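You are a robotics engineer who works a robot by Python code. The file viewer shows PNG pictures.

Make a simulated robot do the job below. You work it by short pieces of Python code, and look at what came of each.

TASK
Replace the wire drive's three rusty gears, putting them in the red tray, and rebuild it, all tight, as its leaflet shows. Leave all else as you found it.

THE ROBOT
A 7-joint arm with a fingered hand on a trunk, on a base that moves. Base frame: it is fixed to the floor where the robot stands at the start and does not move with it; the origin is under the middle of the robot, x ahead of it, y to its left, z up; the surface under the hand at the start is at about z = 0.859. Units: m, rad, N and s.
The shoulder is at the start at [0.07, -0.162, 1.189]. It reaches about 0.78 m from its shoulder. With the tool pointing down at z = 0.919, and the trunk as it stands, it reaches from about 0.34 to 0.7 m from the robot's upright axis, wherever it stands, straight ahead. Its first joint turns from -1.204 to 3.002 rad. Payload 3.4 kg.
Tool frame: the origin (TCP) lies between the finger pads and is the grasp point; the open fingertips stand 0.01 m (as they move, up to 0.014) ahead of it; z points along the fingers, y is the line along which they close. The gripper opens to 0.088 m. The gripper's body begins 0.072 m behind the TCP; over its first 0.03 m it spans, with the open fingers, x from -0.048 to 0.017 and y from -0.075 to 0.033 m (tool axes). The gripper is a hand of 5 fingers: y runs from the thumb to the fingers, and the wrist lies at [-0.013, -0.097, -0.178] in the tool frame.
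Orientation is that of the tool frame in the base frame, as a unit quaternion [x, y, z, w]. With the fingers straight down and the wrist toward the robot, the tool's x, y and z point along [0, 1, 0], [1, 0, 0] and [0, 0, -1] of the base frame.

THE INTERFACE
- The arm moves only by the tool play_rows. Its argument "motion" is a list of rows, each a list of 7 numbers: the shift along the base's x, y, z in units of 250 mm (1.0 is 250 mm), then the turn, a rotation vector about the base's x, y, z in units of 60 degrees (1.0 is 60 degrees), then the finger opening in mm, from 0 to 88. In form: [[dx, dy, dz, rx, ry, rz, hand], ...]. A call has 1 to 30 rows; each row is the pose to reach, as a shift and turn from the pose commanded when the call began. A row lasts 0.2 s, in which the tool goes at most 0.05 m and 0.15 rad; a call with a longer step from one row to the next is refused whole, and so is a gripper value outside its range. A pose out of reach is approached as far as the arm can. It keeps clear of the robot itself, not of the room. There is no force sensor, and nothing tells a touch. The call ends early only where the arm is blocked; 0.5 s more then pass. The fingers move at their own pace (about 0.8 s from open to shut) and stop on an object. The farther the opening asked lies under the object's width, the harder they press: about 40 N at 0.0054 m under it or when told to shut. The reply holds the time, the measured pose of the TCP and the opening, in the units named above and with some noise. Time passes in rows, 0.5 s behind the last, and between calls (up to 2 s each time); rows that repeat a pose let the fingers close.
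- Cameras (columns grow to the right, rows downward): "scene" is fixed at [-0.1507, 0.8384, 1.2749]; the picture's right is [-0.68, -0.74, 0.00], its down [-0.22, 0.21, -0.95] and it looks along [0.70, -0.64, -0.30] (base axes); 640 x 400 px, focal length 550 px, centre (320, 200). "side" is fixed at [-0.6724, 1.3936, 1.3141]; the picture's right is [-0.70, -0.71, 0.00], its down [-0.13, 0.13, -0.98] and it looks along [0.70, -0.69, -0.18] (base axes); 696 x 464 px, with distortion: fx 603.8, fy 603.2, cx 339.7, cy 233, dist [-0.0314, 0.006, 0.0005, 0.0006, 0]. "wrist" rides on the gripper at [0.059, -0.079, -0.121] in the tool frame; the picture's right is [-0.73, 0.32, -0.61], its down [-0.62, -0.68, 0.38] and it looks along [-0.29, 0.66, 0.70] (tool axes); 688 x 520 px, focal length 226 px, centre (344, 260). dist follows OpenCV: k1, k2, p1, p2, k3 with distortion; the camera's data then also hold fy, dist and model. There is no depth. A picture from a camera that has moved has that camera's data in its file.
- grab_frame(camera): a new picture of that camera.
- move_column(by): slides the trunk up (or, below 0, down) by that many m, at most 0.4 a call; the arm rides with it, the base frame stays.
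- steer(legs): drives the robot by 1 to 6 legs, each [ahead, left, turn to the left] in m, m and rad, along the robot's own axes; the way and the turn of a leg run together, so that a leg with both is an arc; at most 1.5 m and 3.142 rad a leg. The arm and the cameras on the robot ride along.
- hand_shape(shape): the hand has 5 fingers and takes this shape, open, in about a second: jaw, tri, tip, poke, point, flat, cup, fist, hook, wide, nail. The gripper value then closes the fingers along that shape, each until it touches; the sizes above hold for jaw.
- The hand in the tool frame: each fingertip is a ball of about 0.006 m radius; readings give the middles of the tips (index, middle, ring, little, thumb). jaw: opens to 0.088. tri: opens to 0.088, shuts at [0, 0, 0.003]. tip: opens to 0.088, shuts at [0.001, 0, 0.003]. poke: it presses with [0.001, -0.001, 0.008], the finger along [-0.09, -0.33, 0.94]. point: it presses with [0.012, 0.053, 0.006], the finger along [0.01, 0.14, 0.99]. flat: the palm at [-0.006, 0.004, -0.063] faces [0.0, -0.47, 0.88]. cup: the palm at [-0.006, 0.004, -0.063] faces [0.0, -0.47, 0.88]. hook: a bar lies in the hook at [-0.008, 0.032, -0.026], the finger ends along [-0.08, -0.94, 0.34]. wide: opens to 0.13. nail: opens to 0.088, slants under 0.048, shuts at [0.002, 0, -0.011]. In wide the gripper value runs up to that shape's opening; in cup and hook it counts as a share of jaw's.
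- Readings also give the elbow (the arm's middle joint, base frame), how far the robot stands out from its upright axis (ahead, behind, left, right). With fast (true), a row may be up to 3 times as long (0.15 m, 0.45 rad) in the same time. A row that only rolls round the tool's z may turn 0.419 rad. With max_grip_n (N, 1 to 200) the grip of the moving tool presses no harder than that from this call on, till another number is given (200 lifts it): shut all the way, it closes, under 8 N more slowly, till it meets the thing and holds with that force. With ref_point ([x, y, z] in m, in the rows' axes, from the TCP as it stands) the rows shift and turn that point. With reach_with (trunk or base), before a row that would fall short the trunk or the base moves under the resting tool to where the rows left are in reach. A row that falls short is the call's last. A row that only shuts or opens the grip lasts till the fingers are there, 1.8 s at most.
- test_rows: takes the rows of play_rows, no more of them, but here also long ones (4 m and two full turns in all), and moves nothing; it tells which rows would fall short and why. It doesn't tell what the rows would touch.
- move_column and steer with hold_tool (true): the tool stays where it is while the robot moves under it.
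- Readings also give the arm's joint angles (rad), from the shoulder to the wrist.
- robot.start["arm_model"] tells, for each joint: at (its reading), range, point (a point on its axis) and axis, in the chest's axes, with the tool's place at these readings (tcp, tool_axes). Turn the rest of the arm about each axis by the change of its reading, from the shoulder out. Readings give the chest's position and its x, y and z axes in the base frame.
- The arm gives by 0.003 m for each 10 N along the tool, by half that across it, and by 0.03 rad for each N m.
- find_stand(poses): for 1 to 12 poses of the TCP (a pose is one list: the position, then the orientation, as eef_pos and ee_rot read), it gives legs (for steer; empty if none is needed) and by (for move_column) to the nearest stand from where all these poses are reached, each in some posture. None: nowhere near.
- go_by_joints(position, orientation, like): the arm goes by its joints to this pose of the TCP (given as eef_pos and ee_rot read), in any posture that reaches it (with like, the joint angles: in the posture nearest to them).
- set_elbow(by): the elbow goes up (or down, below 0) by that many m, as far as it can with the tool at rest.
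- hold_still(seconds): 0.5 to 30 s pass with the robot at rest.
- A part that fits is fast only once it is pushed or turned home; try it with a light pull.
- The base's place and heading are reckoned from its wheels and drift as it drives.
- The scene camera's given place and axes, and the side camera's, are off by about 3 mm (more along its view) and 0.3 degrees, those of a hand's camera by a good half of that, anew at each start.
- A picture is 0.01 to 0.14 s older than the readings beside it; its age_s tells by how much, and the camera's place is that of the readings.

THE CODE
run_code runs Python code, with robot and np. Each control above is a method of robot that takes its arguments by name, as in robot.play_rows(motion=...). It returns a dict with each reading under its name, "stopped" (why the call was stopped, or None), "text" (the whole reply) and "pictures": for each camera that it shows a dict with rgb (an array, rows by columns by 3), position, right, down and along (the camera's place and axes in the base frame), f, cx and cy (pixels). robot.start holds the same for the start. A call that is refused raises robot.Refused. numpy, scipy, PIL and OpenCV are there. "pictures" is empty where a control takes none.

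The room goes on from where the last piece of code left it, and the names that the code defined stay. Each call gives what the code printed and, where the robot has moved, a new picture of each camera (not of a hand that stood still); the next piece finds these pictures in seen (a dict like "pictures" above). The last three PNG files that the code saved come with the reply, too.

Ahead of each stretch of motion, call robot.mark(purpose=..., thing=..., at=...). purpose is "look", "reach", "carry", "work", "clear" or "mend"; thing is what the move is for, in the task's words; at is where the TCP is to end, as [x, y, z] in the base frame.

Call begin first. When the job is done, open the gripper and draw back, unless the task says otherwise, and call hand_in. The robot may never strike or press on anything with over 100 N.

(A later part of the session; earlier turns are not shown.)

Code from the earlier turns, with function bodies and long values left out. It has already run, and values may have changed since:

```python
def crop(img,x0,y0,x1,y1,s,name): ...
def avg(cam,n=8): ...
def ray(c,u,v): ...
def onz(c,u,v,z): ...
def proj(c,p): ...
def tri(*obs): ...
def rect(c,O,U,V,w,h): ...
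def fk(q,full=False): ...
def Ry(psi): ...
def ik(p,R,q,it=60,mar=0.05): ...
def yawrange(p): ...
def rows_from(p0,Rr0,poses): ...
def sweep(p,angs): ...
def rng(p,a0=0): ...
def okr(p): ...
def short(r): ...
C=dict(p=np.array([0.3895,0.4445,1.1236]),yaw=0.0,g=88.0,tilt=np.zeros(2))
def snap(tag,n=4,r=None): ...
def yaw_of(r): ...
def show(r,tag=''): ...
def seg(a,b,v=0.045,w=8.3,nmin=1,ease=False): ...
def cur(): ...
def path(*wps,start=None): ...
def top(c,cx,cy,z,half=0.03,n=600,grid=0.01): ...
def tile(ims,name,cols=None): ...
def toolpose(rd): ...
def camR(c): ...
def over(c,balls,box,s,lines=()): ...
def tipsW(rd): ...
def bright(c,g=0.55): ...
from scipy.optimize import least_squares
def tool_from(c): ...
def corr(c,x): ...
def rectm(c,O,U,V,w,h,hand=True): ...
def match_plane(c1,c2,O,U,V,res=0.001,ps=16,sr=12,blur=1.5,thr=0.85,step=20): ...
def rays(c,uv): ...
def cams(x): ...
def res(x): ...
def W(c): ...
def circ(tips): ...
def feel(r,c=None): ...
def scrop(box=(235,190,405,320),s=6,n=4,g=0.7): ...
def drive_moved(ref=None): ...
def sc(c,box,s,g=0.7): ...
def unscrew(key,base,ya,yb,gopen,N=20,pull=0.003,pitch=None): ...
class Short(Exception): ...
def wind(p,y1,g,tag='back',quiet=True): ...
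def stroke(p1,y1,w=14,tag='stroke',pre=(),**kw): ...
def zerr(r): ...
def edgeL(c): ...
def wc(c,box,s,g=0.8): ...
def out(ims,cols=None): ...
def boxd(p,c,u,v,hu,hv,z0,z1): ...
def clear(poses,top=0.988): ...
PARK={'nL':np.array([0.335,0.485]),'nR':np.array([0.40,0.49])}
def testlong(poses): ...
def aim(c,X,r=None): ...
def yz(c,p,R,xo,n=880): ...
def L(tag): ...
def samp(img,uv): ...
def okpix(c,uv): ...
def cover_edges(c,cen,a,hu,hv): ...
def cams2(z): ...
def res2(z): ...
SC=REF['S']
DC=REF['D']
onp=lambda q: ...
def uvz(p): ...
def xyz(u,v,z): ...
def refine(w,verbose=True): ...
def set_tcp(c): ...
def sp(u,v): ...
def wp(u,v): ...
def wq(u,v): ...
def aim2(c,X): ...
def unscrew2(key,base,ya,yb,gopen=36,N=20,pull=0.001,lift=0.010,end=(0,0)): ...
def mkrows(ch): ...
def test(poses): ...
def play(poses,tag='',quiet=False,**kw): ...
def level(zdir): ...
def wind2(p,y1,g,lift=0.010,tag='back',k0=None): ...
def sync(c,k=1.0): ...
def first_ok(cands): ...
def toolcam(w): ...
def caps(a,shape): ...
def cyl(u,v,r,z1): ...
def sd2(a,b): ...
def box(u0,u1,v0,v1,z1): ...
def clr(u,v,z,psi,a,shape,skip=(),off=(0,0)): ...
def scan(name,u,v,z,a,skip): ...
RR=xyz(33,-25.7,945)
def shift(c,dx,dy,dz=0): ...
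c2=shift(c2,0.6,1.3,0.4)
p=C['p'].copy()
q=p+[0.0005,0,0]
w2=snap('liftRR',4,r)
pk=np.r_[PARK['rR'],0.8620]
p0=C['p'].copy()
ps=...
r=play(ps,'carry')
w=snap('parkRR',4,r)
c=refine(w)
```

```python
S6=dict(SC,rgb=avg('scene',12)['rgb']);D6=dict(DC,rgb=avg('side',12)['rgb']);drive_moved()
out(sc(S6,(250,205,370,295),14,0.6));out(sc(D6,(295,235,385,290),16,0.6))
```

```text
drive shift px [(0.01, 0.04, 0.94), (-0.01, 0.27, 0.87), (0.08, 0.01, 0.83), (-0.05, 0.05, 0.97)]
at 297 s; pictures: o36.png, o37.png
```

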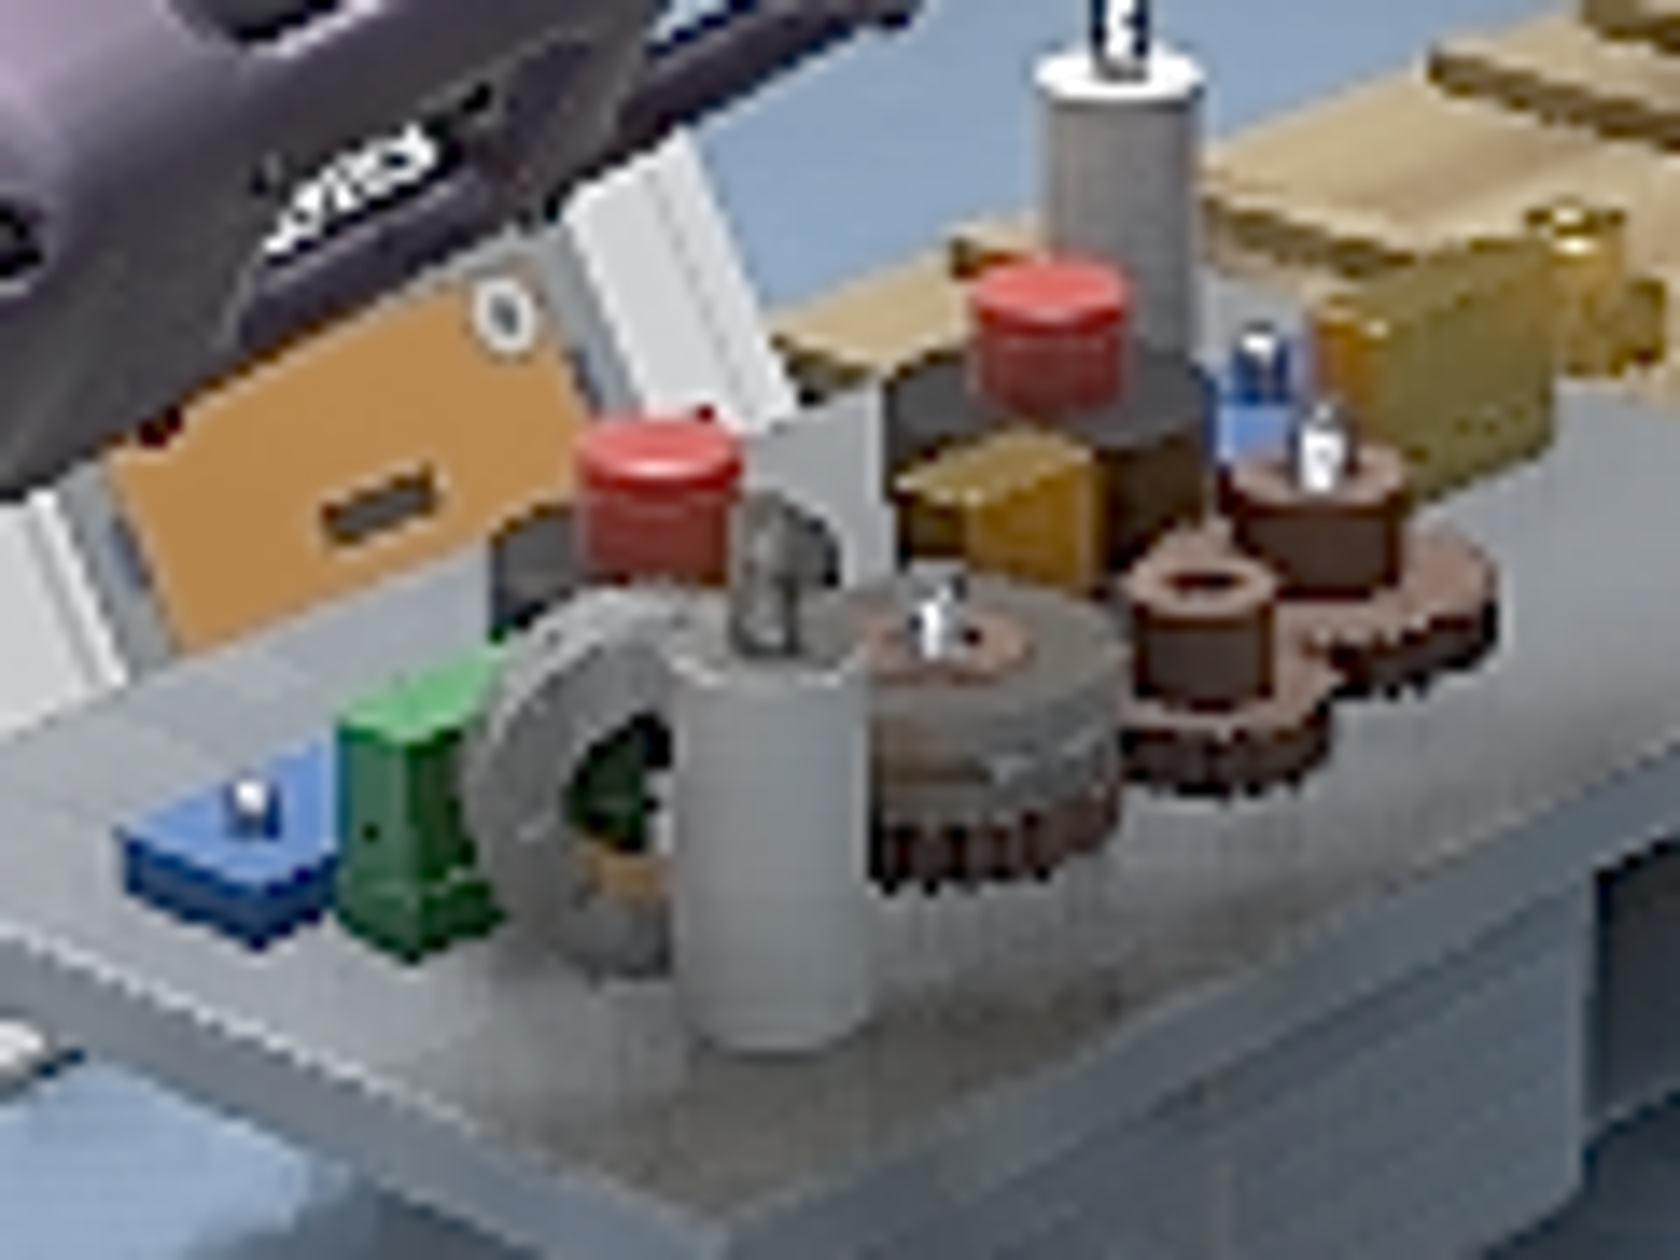

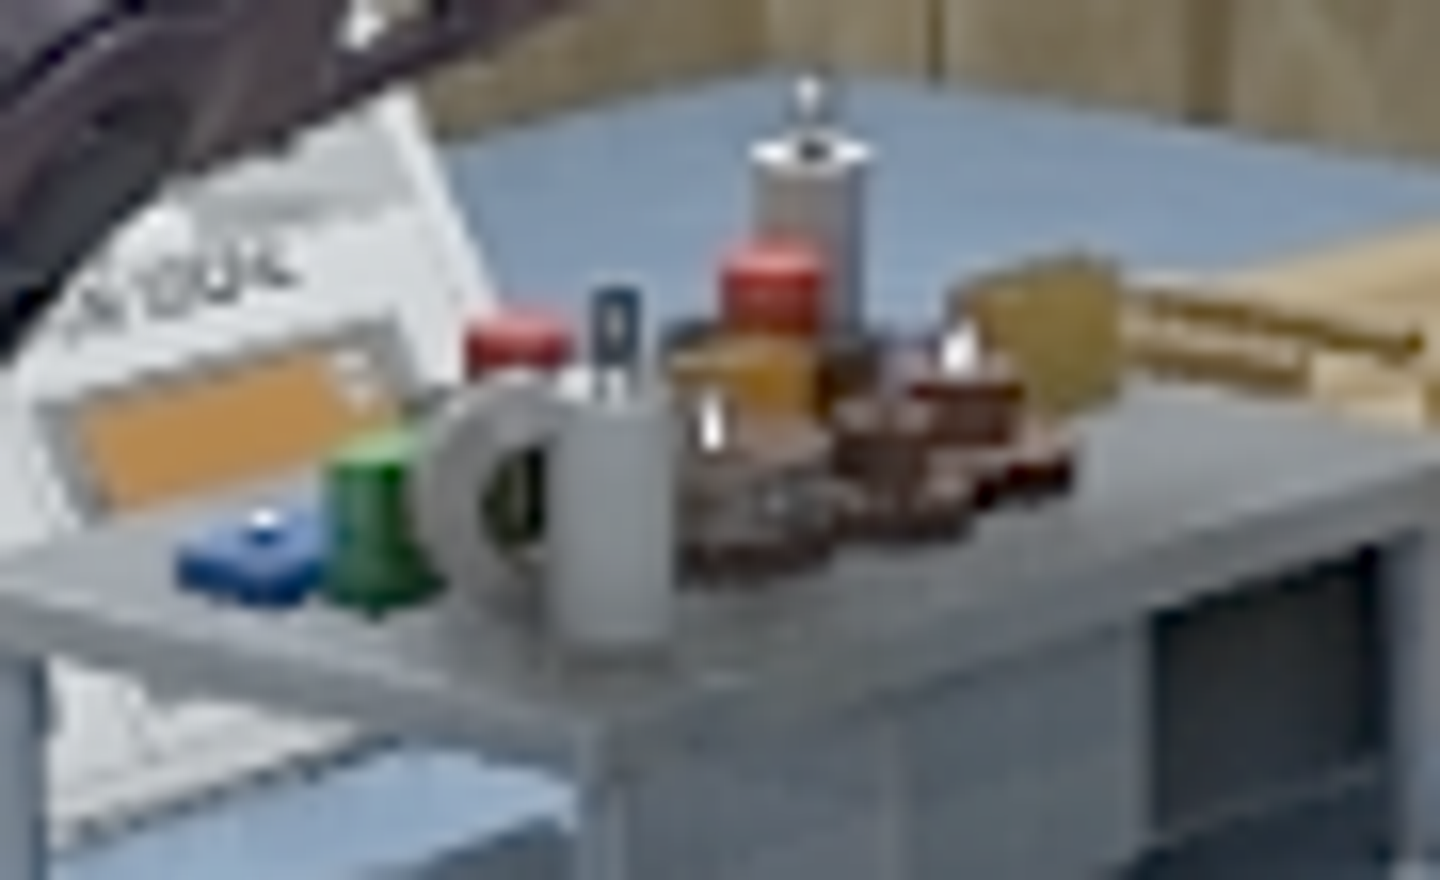

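```python
hz=onz(S6,250+660/14,205+797/14,0.945);print(hz,uvz(hz))
robot.mark(purpose="mend",thing="dropped right drive roll",at=[0.415,0.365,1.0])
ps=first_ok([path((C['p']+[-0.005,-0.002,0.05],18,30),([0.44,0.50,0.99],10,36),([0.42,0.40,1.02],0,36),([0.415,0.345,1.012],-5,36))])
r=play(ps,'above fallen');w1=snap('fallen1',8,r);c1_=refine(w1)
out(sc(c1_,(180,220,380,400),7,0.7))
```

```text
[0.412  0.3677 0.945 ] [-80.4 -29.9 945. ]
path 0 10 {'drive': 0.047, 'tray': 0.232, 'leaf': 0.147}
above fallen t=299.4 pos=[0.4143 0.3455 1.0115] err(mm)=[-0.7  0.5 -0.5] yaw=-5.1/-5.0 tilt=[ 0.39 -0.26] w=34.4 stop=None
    tips [[7.2, 23.2, 3.0], [-7.4, 23.8, 2.6], [-0.4, -24.7, 2.8]] q [2.138, 0.398, -2.164, 2.347, 1.086, -1.239, 2.133] trunk 0.266
   refine 467 [-0.9 -0.7 -0.7] [-0.6 -0.3 -0. ] tcp [0.4143 0.3438 1.0117] cmd err [-0.7 -1.2 -0.3]
at 299 s; pictures: scene, wrist, side, o38.png
```

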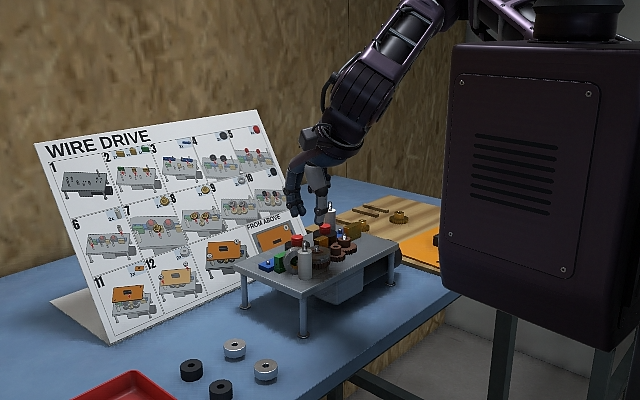

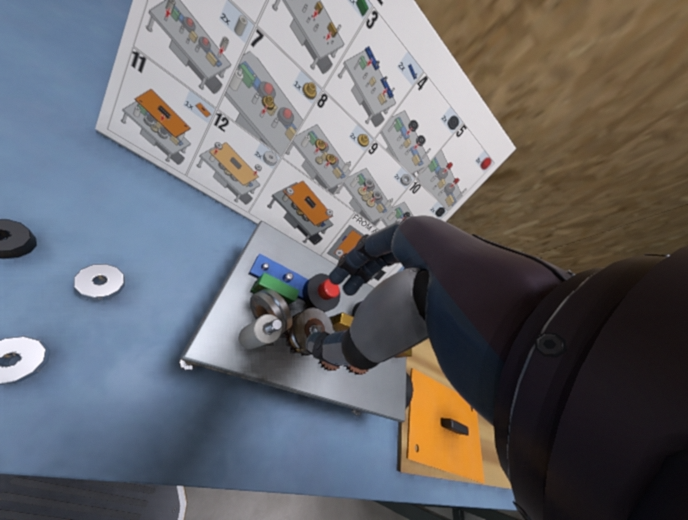

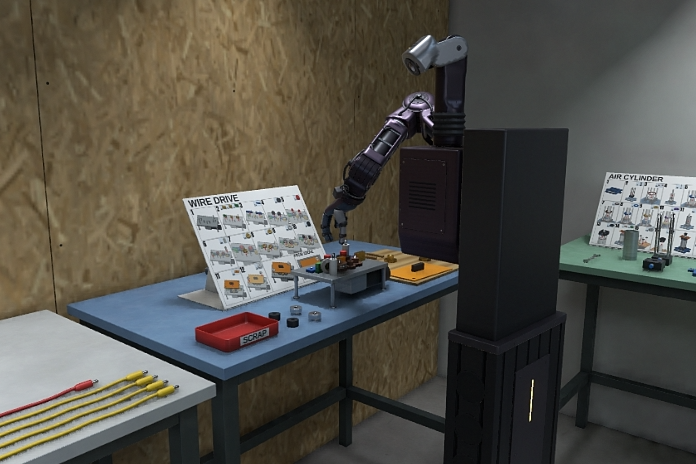

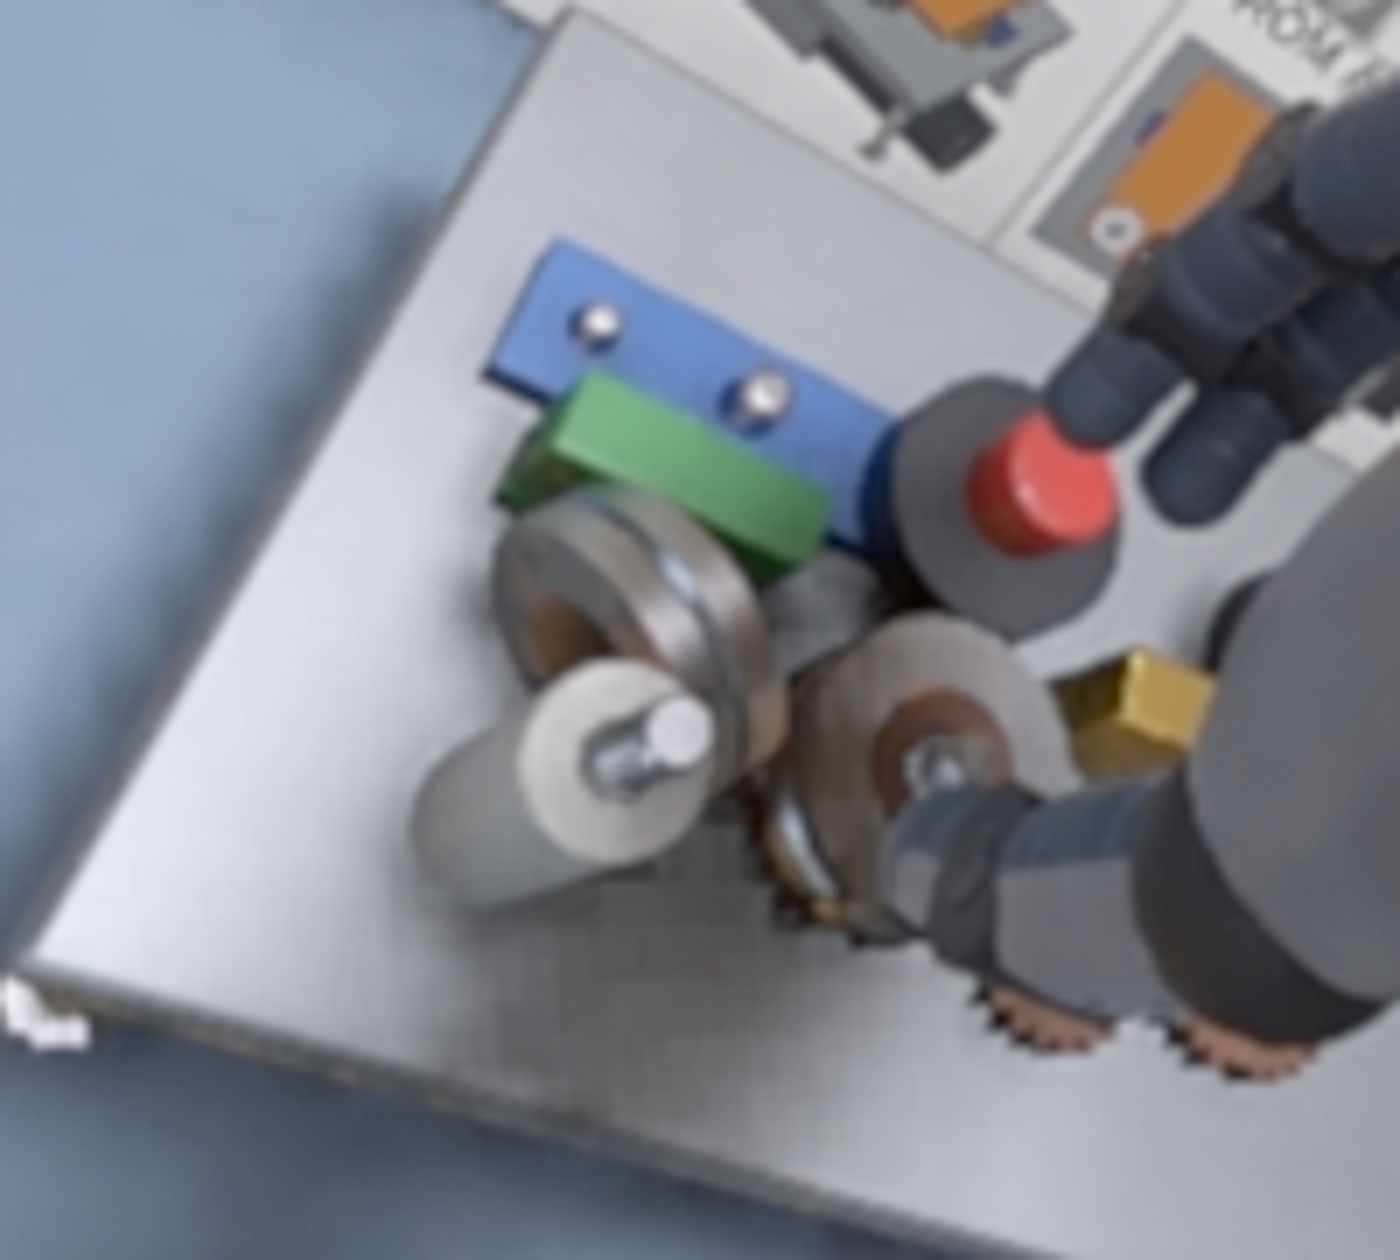

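```python
def ring(cen,ax,r,off,n=200):
    a=np.cross(ax,[0,0,1.]) if abs(ax[2])<0.9 else np.cross(ax,[1.,0,0]);a/=np.linalg.norm(a);b=np.cross(ax,a);t=np.linspace(0,2*np.pi,n)
    return cen+off*ax+r*(np.outer(np.cos(t),a)+np.outer(np.sin(t),b))
def dcurve(c,X,pts):
    U=proj(c,X);return np.array([np.linalg.norm(U-p,axis=1).min() for p in pts])
s_=lambda L_:[(250+u/14,205+v/14) for u,v in L_];w_=lambda L_:[(180+u/7,220+v/7) for u,v in L_]
obs=[(S6,0.0202,-1,s_([(490,830),(510,760),(560,690),(620,645),(520,910),(570,960),(630,978)])),(S6,0.0103,-1,s_([(563,810),(600,745),(655,713),(585,870),(630,905)])),(S6,0.0202,1,s_([(463,800),(500,680),(560,615),(640,585)])),
 (c1_,0.0202,-1,w_([(495,590),(505,545),(540,528),(590,555),(640,610),(515,660)])),(c1_,0.0202,1,w_([(640,488),(700,520),(755,600),(785,700)])),(c1_,0.0198,0,w_([(620,520),(680,580),(720,660)]))]
def rr(x):
    ax=np.array([np.cos(x[3])*np.cos(x[4]),np.sin(x[3])*np.cos(x[4]),np.sin(x[4])])
    return np.concatenate([dcurve(c,ring(x[:3],ax,r,s*x[5],1500),p) for c,r,s,p in obs])
s=least_squares(rr,[0.417,0.365,0.945,-0.3,0,0.006],x_scale=[1e-3]*3+[.05,.05,1e-3],diff_step=None,method='lm');xr=s.x
from scipy.optimize import minimize
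s=minimize(lambda x:(rr(xr+x*[1e-3,1e-3,1e-3,.03,.03,1e-3])**2).sum(),np.zeros(6),method='Powell');xr=xr+s.x*[1e-3,1e-3,1e-3,.03,.03,1e-3]
print(xr[:3],uvz(xr[:3]),np.degrees(xr[3:5]),xr[5],np.sqrt(np.mean(rr(xr)**2)))
axr=np.array([np.cos(xr[3])*np.cos(xr[4]),np.sin(xr[3])*np.cos(xr[4]),np.sin(xr[4])])
Ls=[ring(xr[:3],axr,0.0202,k*xr[5]) for k in(-1,1)]+[ring(xr[:3],axr,0.0103,-xr[5])]
out([over(bright(S6,0.6),[],(270,235,330,290),14,Ls),over(bright(c1_,0.7),[],(235,270,315,355),10,Ls)])
```

```text
[0.4152 0.364  0.9439] [-76.3 -27.1 943.9] [-32.2577   0.358 ] 0.006132043513889186 0.513065767405385
at 299 s; pictures: o39.png
```

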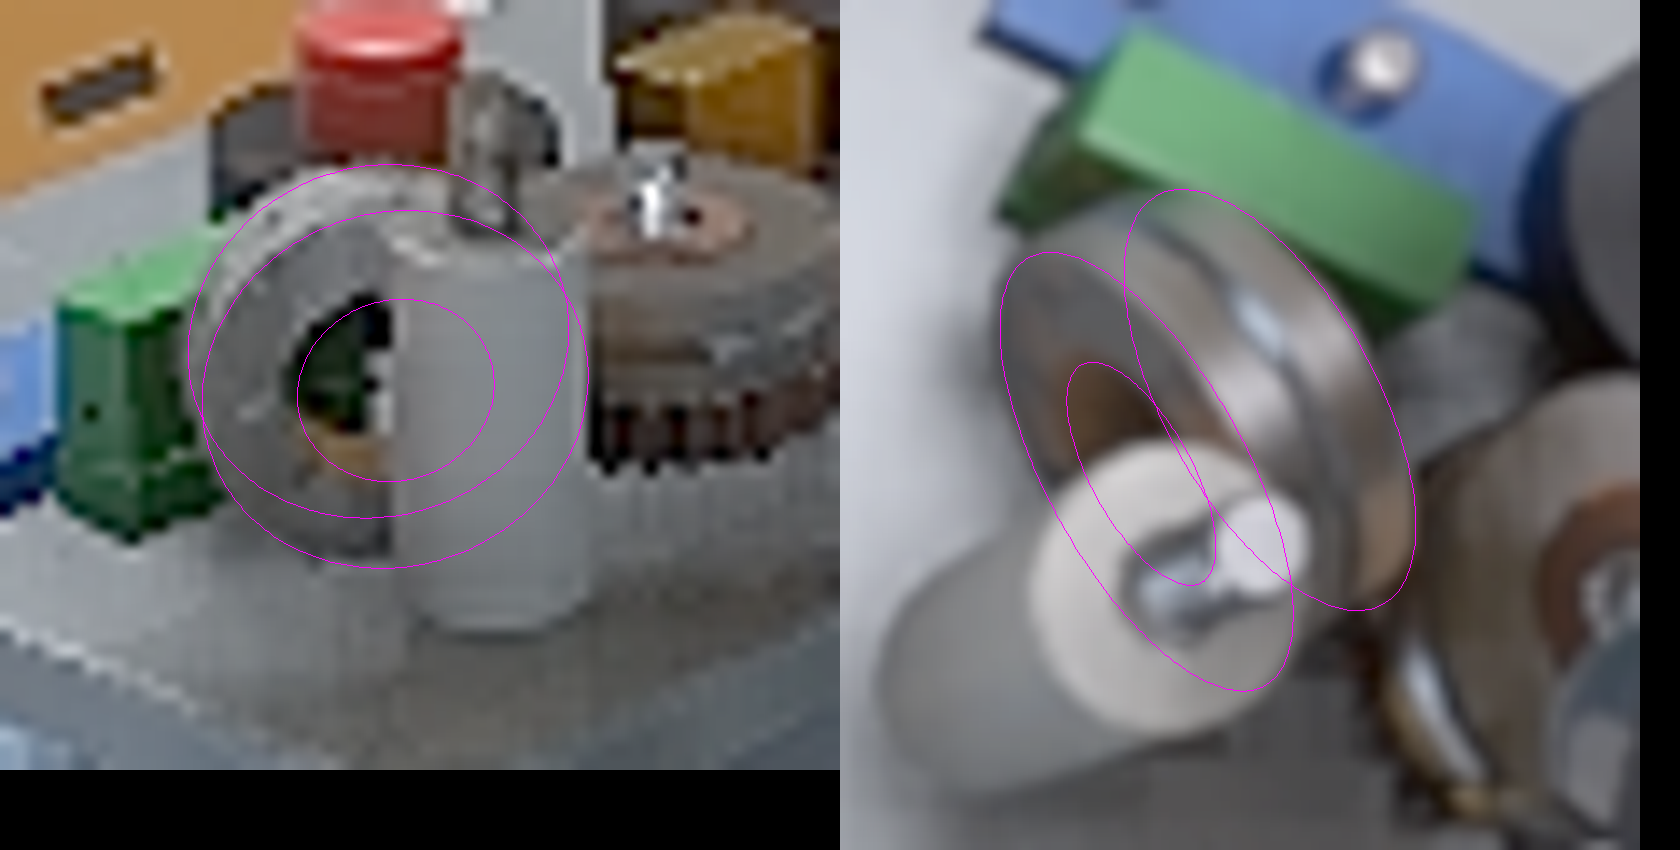

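```python
cenr=np.r_[xr[:2],0.9445];axh=np.array([np.cos(xr[3]),np.sin(xr[3]),0]);sdir=np.array([-axh[1],axh[0],0])
for s_m in(8,10,12):
  for zz in(12,13.5):
    g=cenr+sdir*s_m/1000+[0,0,(zz+3)/1000];u_=uvz(g);print(s_m,zz,round(np.hypot(s_m,zz),1),clr(*u_,-32,15,'tip',('rollR',)),clr(*u_,-32,10.5,'tip',('rollR',)))
r=robot.hand_shape(shape='tip');C['g']=88.;print(r['fingertips'],r['width'])
GP=cenr+sdir*0.0098+[0,0,0.0158]
robot.mark(purpose="mend",thing="dropped right drive roll",at=list(GP))
ps=first_ok([path((GP+[0,0,0.045],-22,40),(GP+[0,0,0.026],-32,19))])
r=play(ps,'above fallen');print(r['fingertips']);w2=snap('fallen2',8,r);c2=refine(w2)
out([over(bright(c2,0.7),[],(260,250,380,370),6,Ls),over(bright(dict(SC,rgb=avg('scene',6)['rgb']),0.6),[],(260,200,340,280),9,Ls)])
```

```text
8 12 14.4 (-0.6, 'spL') (-0.8, 'spL')
8 13.5 15.7 (-0.6, 'spL') (-0.7, 'spL')
10 12 15.6 (0.7, 'gL') (1.0, 'gL')
10 13.5 16.8 (1.5, 'spL') (1.4, 'spL')
12 12 17.0 (0.7, 'gL') (0.7, 'gL')
12 13.5 18.1 (2.2, 'gL') (2.2, 'gL')
[[0.0004, 0.0458, 0.003], [-0.0071, -0.0032, -0.0355], [-0.0212, -0.004, -0.0467], [-0.0291, -0.0063, -0.0516], [0.0003, -0.05, 0.0013]] 0.079
path 0 5 {}
above fallen t=302.1 pos=[0.4209 0.3731 0.9856] err(mm)=[ 0.5  0.8 -0.7] yaw=-32.3/-32.0 tilt=[ 0.22 -0.4 ] w=24.3 stop=None
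    tips [[1.1, 14.9, 2.7], [-6.4, -2.4, -40.6], [0.7, -16.5, 2.5]] q [2.15, 0.072, -2.232, 2.136, 1.375, -1.29, 2.562] trunk 0.266
[[0.0011, 0.0149, 0.0027], [-0.0064, -0.0024, -0.0406], [-0.0209, -0.0067, -0.0469], [-0.0309, -0.0069, -0.0519], [0.0007, -0.0165, 0.0025]]
   refine 454 [-0.4  0.1 -0. ] [0.1 0.  0.5] tcp [0.4207 0.372  0.9866] cmd err [ 0.3 -0.3  0.3]
at 302 s; pictures: scene, wrist, side, o40.png
```

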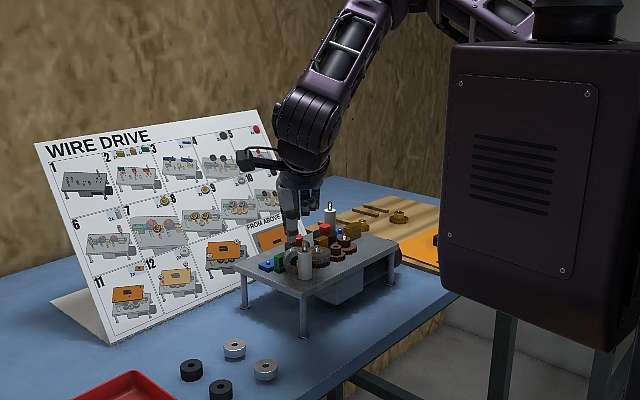

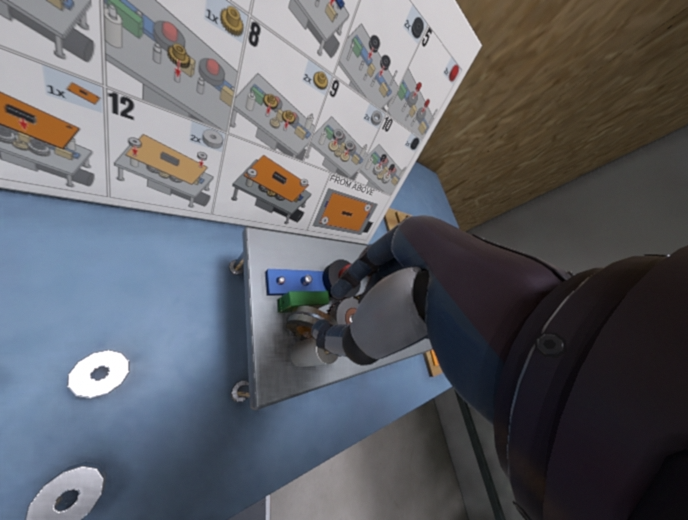

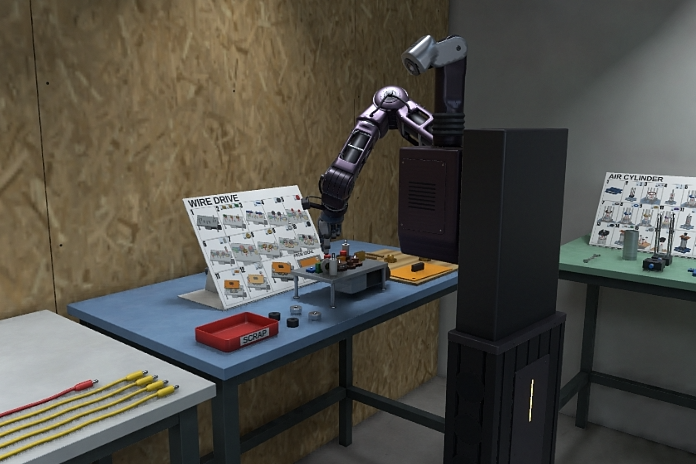

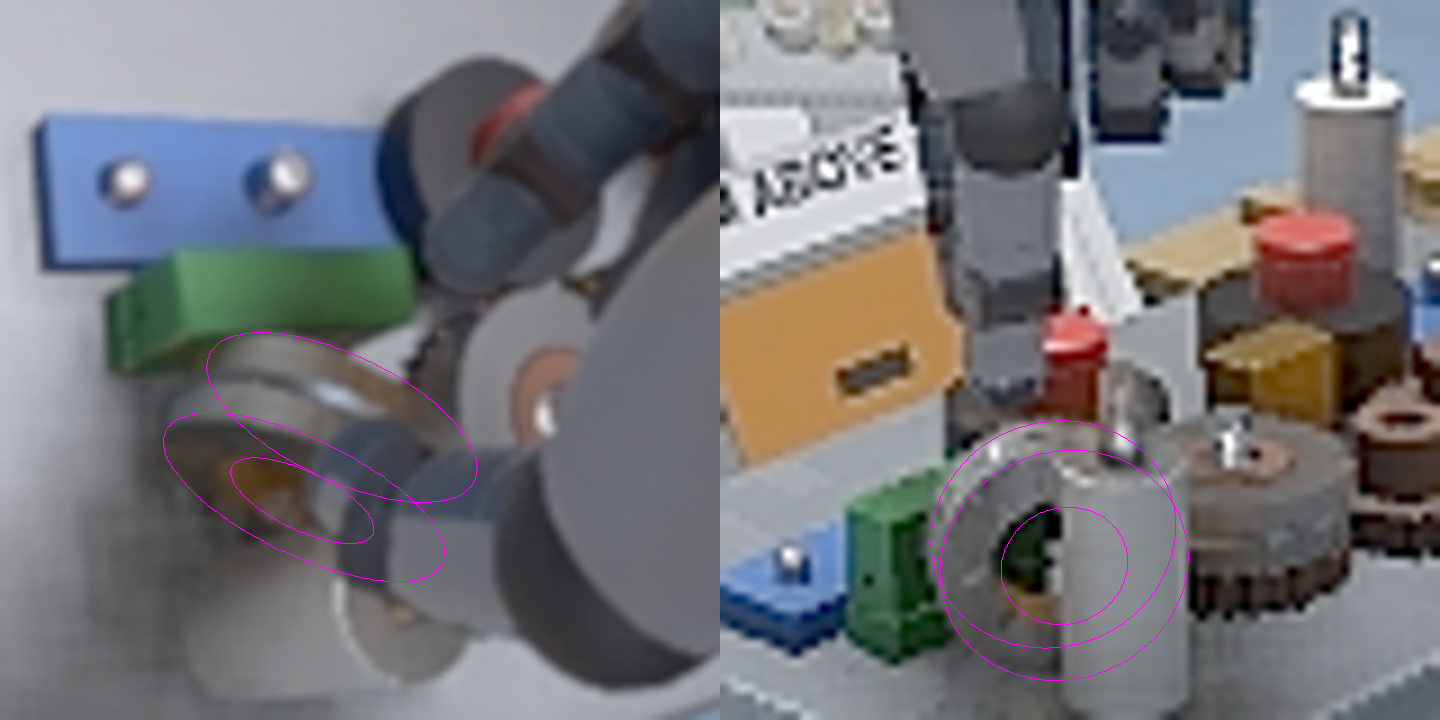

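```python
p=aim2(c2,GP-0.0004*sdir);print(p)
r=play(path((p+[0,0,0.010],-32,19,0.016),(p,-32,19,0.005)),'down');w=snap('fallen3',4,r);c=refine(w)
ims=[over(bright(c,0.7),[],(260,250,380,370),4.7,Ls)]
r=play([(p,-32,6)],'pinch',max_grip_n=200);print(r['fingertips'])
r=play(path((p+[0,0,0.008],-32,6,0.003)),'lift');print(r['fingertips']);w=snap('fallen4',4,r);c=refine(w)
ims+=[over(bright(c,0.7),[],(260,250,380,370),4.7,Ls),over(bright(dict(SC,rgb=avg('scene',6)['rgb']),0.6),[],(260,210,330,280),8,Ls)];out(ims)
```

```text
[0.4199 0.3723 0.96  ]
down t=303.3 pos=[0.4188 0.3733 0.9615] err(mm)=[-1.1  1.   1.5] yaw=-32.1/-32.0 tilt=[ 0.12 -0.46] w=18.7 stop=None
    tips [[0.1, 15.5, 2.8], [-6.9, -2.4, -38.7], [0.7, -16.5, 2.5]] q [2.084, 0.044, -2.267, 2.126, 1.311, -1.288, 2.618] trunk 0.266
   refine 406 [-0.2 -0.6  0.4] [-0.2 -0.3  0.8] tcp [0.4198 0.3727 0.9616] cmd err [-0.2  0.5  1.7]
pinch t=304.8 pos=[0.419  0.3737 0.9602] err(mm)=[-0.9  1.4  0.2] yaw=-32.1/-32.0 tilt=[ 0.32 -0.35] w=15.1 stop=None
    tips [[-0.1, 15.8, 3.3], [-7.4, -2.7, -45.7], [-0.2, -0.7, -2.2]] q [2.082, 0.044, -2.269, 2.128, 1.309, -1.288, 2.62] trunk 0.266
[[-0.0001, 0.0158, 0.0033], [-0.0074, -0.0027, -0.0457], [-0.021, -0.0062, -0.0518], [-0.0307, -0.0064, -0.0566], [-0.0002, -0.0007, -0.0022]]
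lift t=305.8 pos=[0.4194 0.3723 0.968 ] err(mm)=[-0.5  0.   0. ] yaw=-32.1/-32.0 tilt=[ 0.32 -0.35] w=15.8 stop=None
    tips [[0.1, 16.5, 2.7], [-7.0, -1.2, -49.2], [1.5, 0.2, -1.9]] q [2.1, 0.054, -2.255, 2.131, 1.326, -1.292, 2.604] trunk 0.266
[[0.0001, 0.0165, 0.0027], [-0.007, -0.0012, -0.0492], [-0.0216, -0.005, -0.0555], [-0.0313, -0.0033, -0.0589], [0.0015, 0.0002, -0.0019]]
   refine 413 [0.5 0.1 1.1] [ 0.6 -0.7  0.6] tcp [0.4197 0.3724 0.9679] cmd err [-0.3  0.1 -0. ]
at 306 s; pictures: scene, wrist, side, o41.png
```

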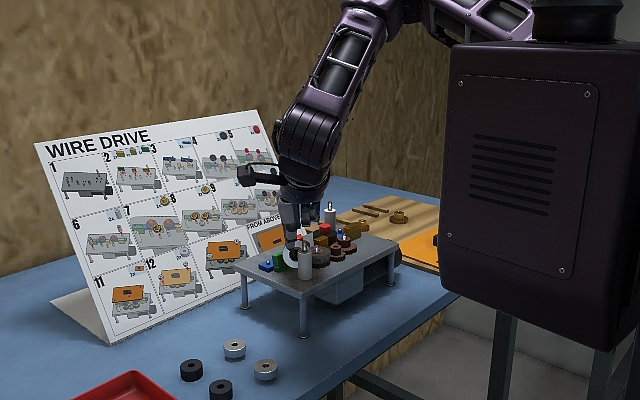

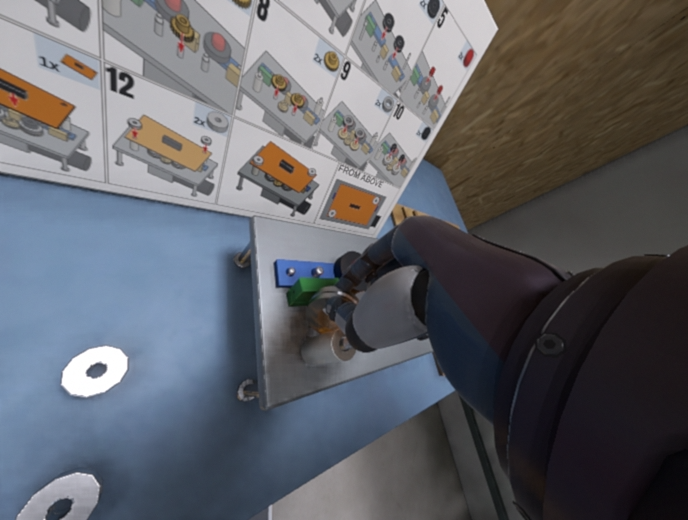

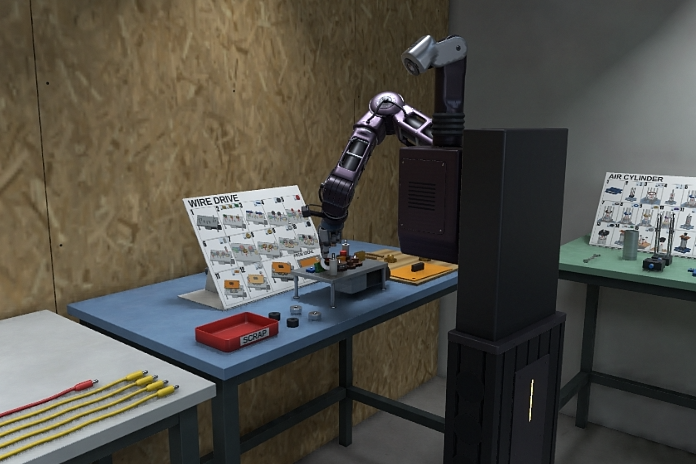

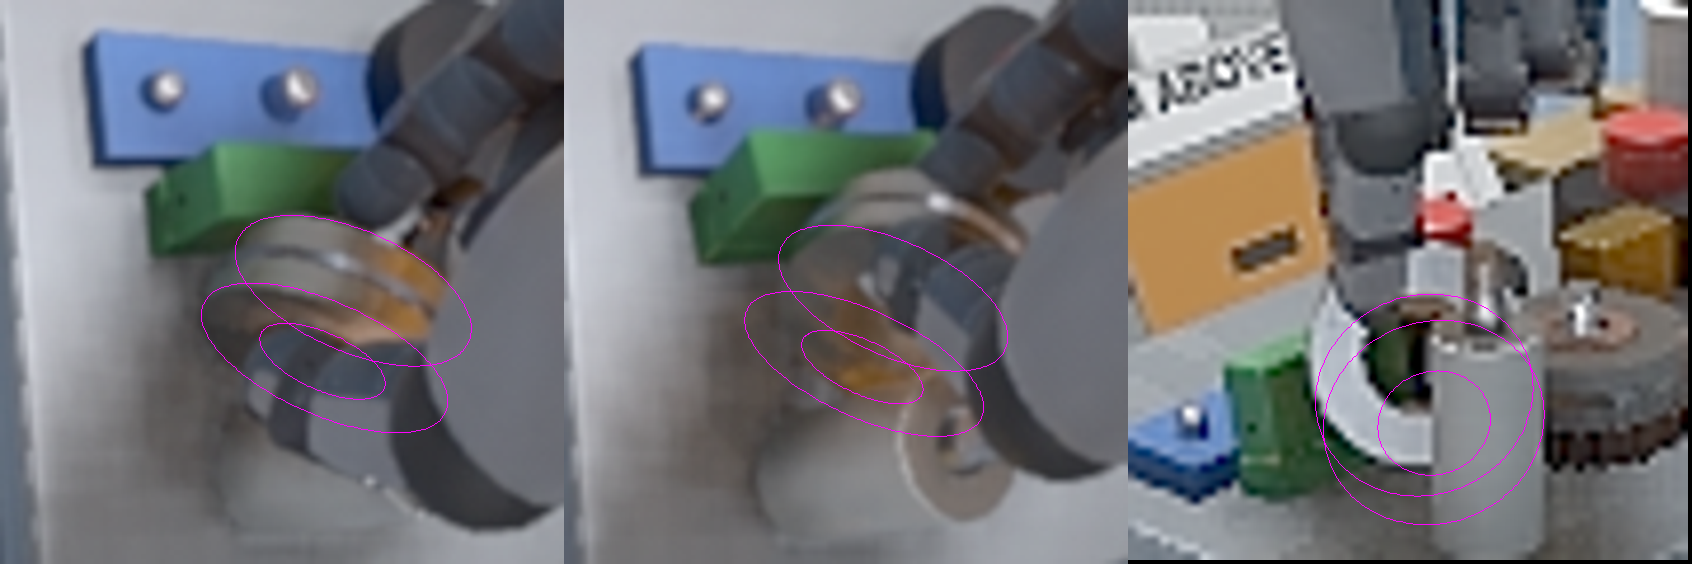

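```python
p0=C['p'].copy()
r=play(path((p0+[0,0,0.012]+0.001*axh,-32,6,0.004),(p0+[0,0,0.026]+0.004*axh+0.002*sdir,-32,6,0.006),(p0+[0,0,0.036]+0.005*axh+0.018*sdir,-32,6,0.008)),'lift');print(r['fingertips']);w=snap('fallen5',6,r);c5=refine(w);drive_moved()
S7=dict(SC,rgb=avg('scene',8)['rgb'])
out([sc(c5,(270,260,380,370),7,0.6),sc(S7,(240,190,320,270),9.6,0.6)])
```

```text
lift t=308.2 pos=[0.4344 0.3857 1.0039] err(mm)=[ 0.6  0.9 -0.1] yaw=-32.1/-32.0 tilt=[ 0.32 -0.35] w=6.4 stop=None
    tips [[6.1, -20.9, -10.7], [-6.9, -0.3, -47.7], [-2.8, 15.3, -9.6]] q [2.171, 0.063, -2.197, 2.058, 1.438, -1.295, 2.471] trunk 0.266
[[0.0061, -0.0209, -0.0107], [-0.0069, -0.0003, -0.0477], [-0.0213, -0.004, -0.0525], [-0.0312, -0.0049, -0.0586], [-0.0028, 0.0153, -0.0096]]
   refine 501 [ 1.  -0.2  0.1] [-0.2 -0.7 -0.2] tcp [0.4344 0.385  1.0043] cmd err [0.6 0.1 0.4]
   drive shift px [(0.01, 0.04, 0.94), (0.03, 0.26, 0.88), (-0.03, 0.0, 0.91), (-0.05, 0.05, 0.97)]
at 309 s; pictures: scene, wrist, side, o42.png
```

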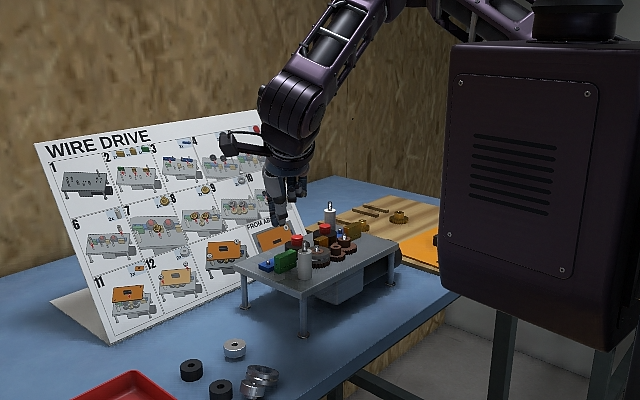

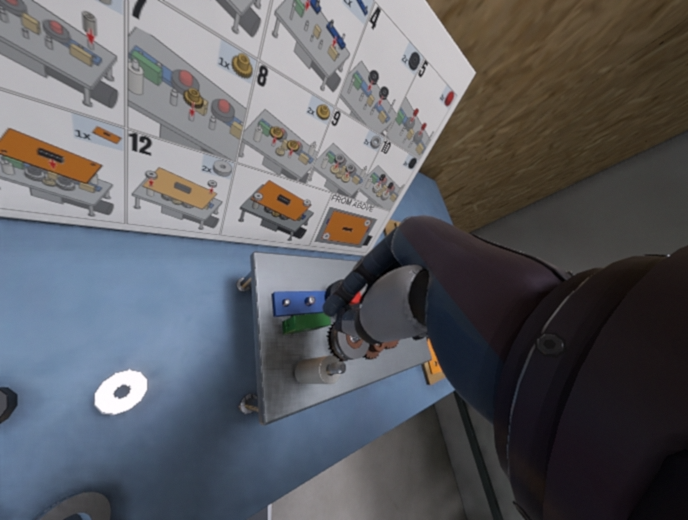

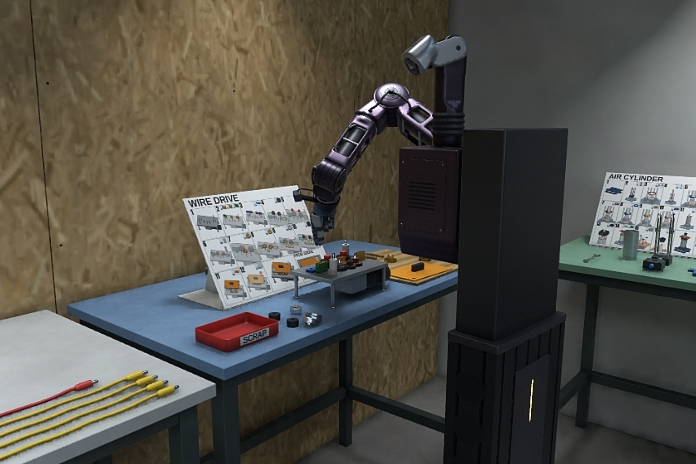

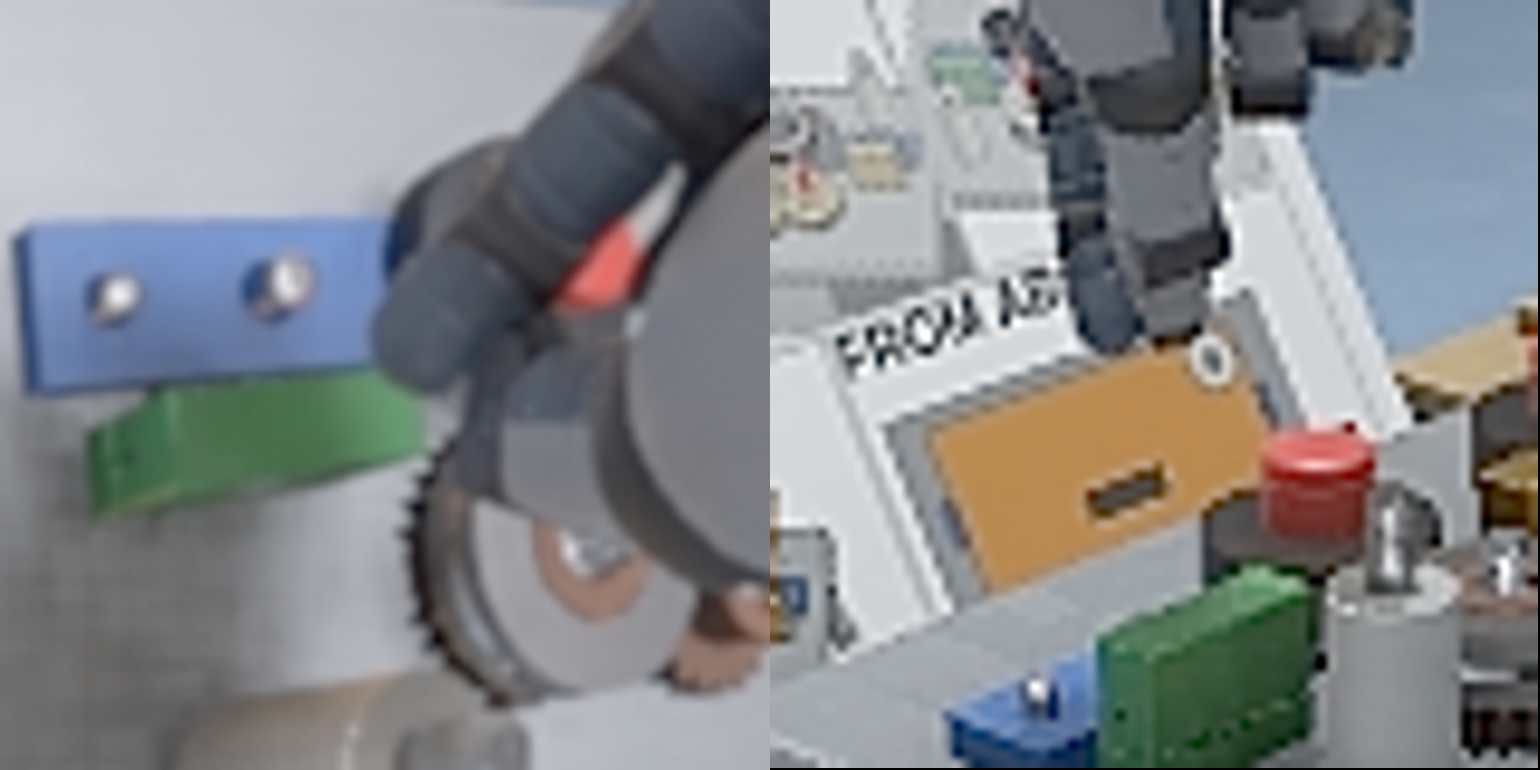

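```python
S7=dict(SC,rgb=avg('scene',12)['rgb']);D7=dict(DC,rgb=avg('side',12)['rgb'])
out([sc(S7,(170,330,300,400),12,0.6)]);out([sc(D7,(260,295,335,340),14,0.6),sc(c5,(0,430,160,520),5,0.6)][:1])
```

```text
at 309 s; pictures: o43.png, o44.png
```

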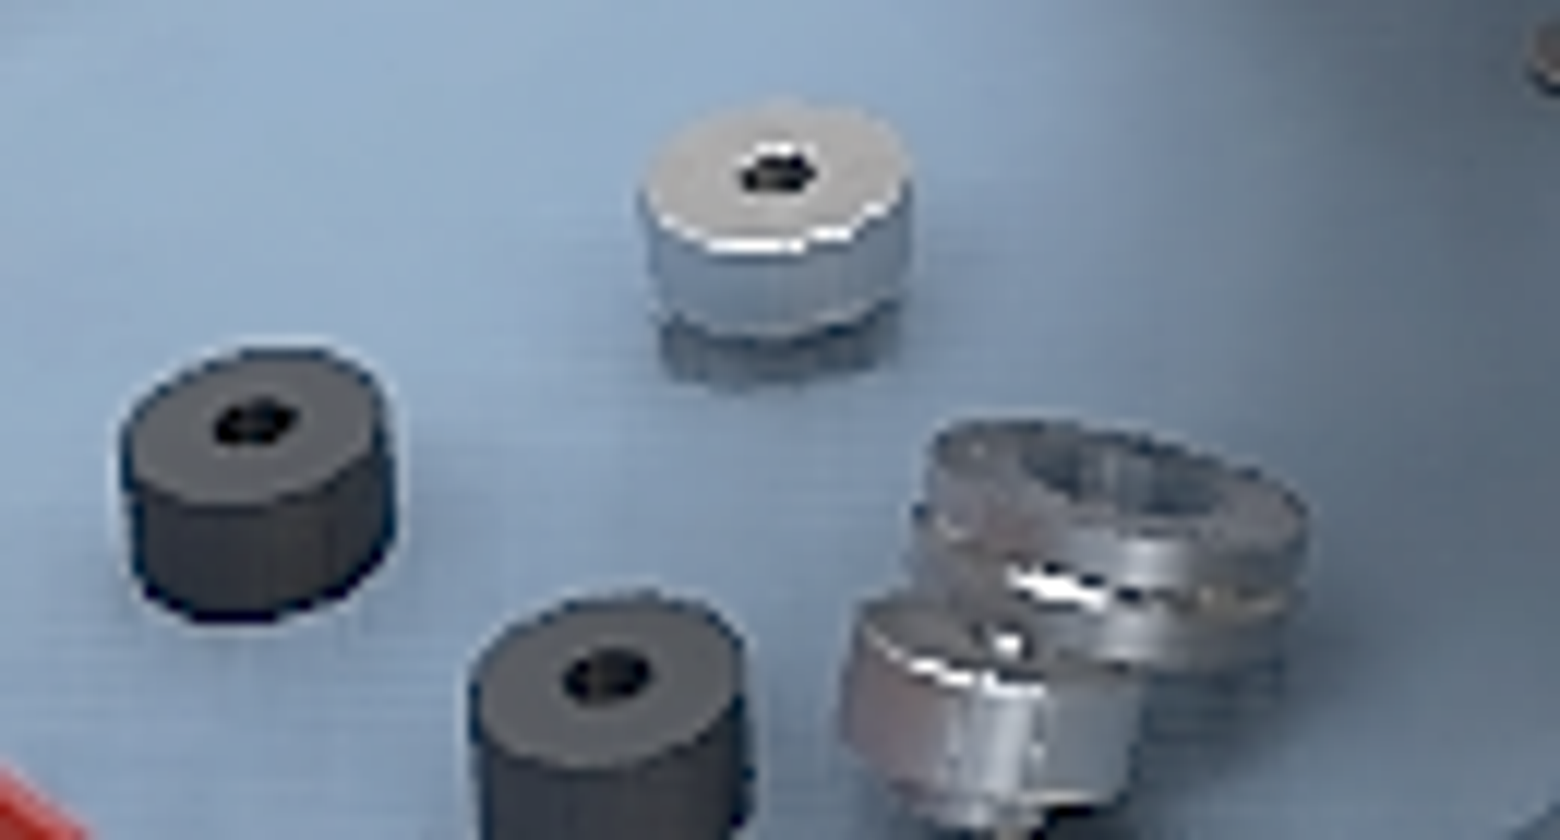

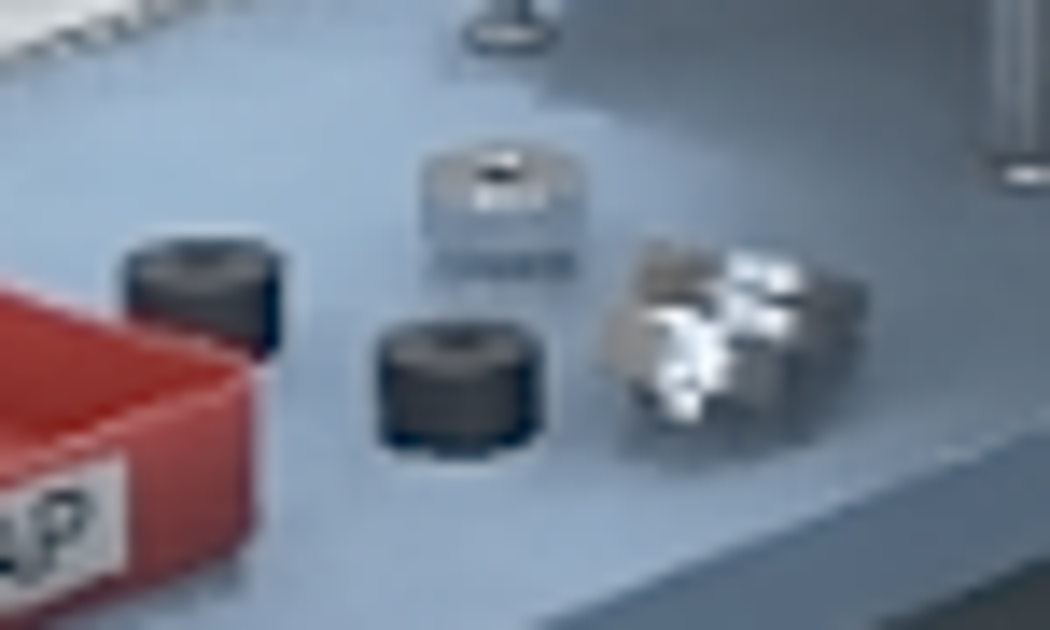

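```python
h=onz(S7,170+1120/12,330+478/12,0.870);print(h, onz(S7,170+1000/12,330+635/12,0.866))
r=robot.hand_shape(shape='tri');C['g']=88.;print(r['fingertips'])
robot.mark(purpose="mend",thing="dropped right drive roll",at=[0.335,0.49,0.92])
ps=first_ok([path(([0.40,0.44,1.005],-10,70),([0.36,0.48,0.97],10,58),([0.345,0.48,0.925],20,54))])
r=play(ps,'above');w1=snap('tilted1',8,r);c1_=refine(w1)
out(sc(c1_,(220,260,380,420),7,0.6))
```

```text
[0.3234 0.499  0.87  ] [0.3153 0.5201 0.866 ]
[[0.0072, 0.0496, 0.0016], [-0.0088, 0.0449, 0.0033], [-0.0208, -0.0055, -0.0468], [-0.0304, -0.007, -0.0519], [0.0005, -0.0496, 0.0021]]
path 0 8 {'drive': 0.052, 'tray': 0.131, 'leaf': 0.166}
above t=312.5 pos=[0.3445 0.4787 0.9256] err(mm)=[-0.5 -1.3  0.6] yaw=19.7/20.0 tilt=[ 0.28 -0.2 ] w=55.3 stop=None
    tips [[6.9, 33.1, 3.7], [-7.7, 33.3, 2.7], [0.3, -32.9, 3.7]] q [1.838, -0.026, -2.121, 2.26, 0.791, -1.281, 2.192] trunk 0.266
   refine 189 [ 0.4 -0.2 -0. ] [ 0.   1.3 -0.4] tcp [0.3444 0.479  0.9257] cmd err [-0.6 -1.   0.7]
at 313 s; pictures: scene, wrist, side, o45.png
```

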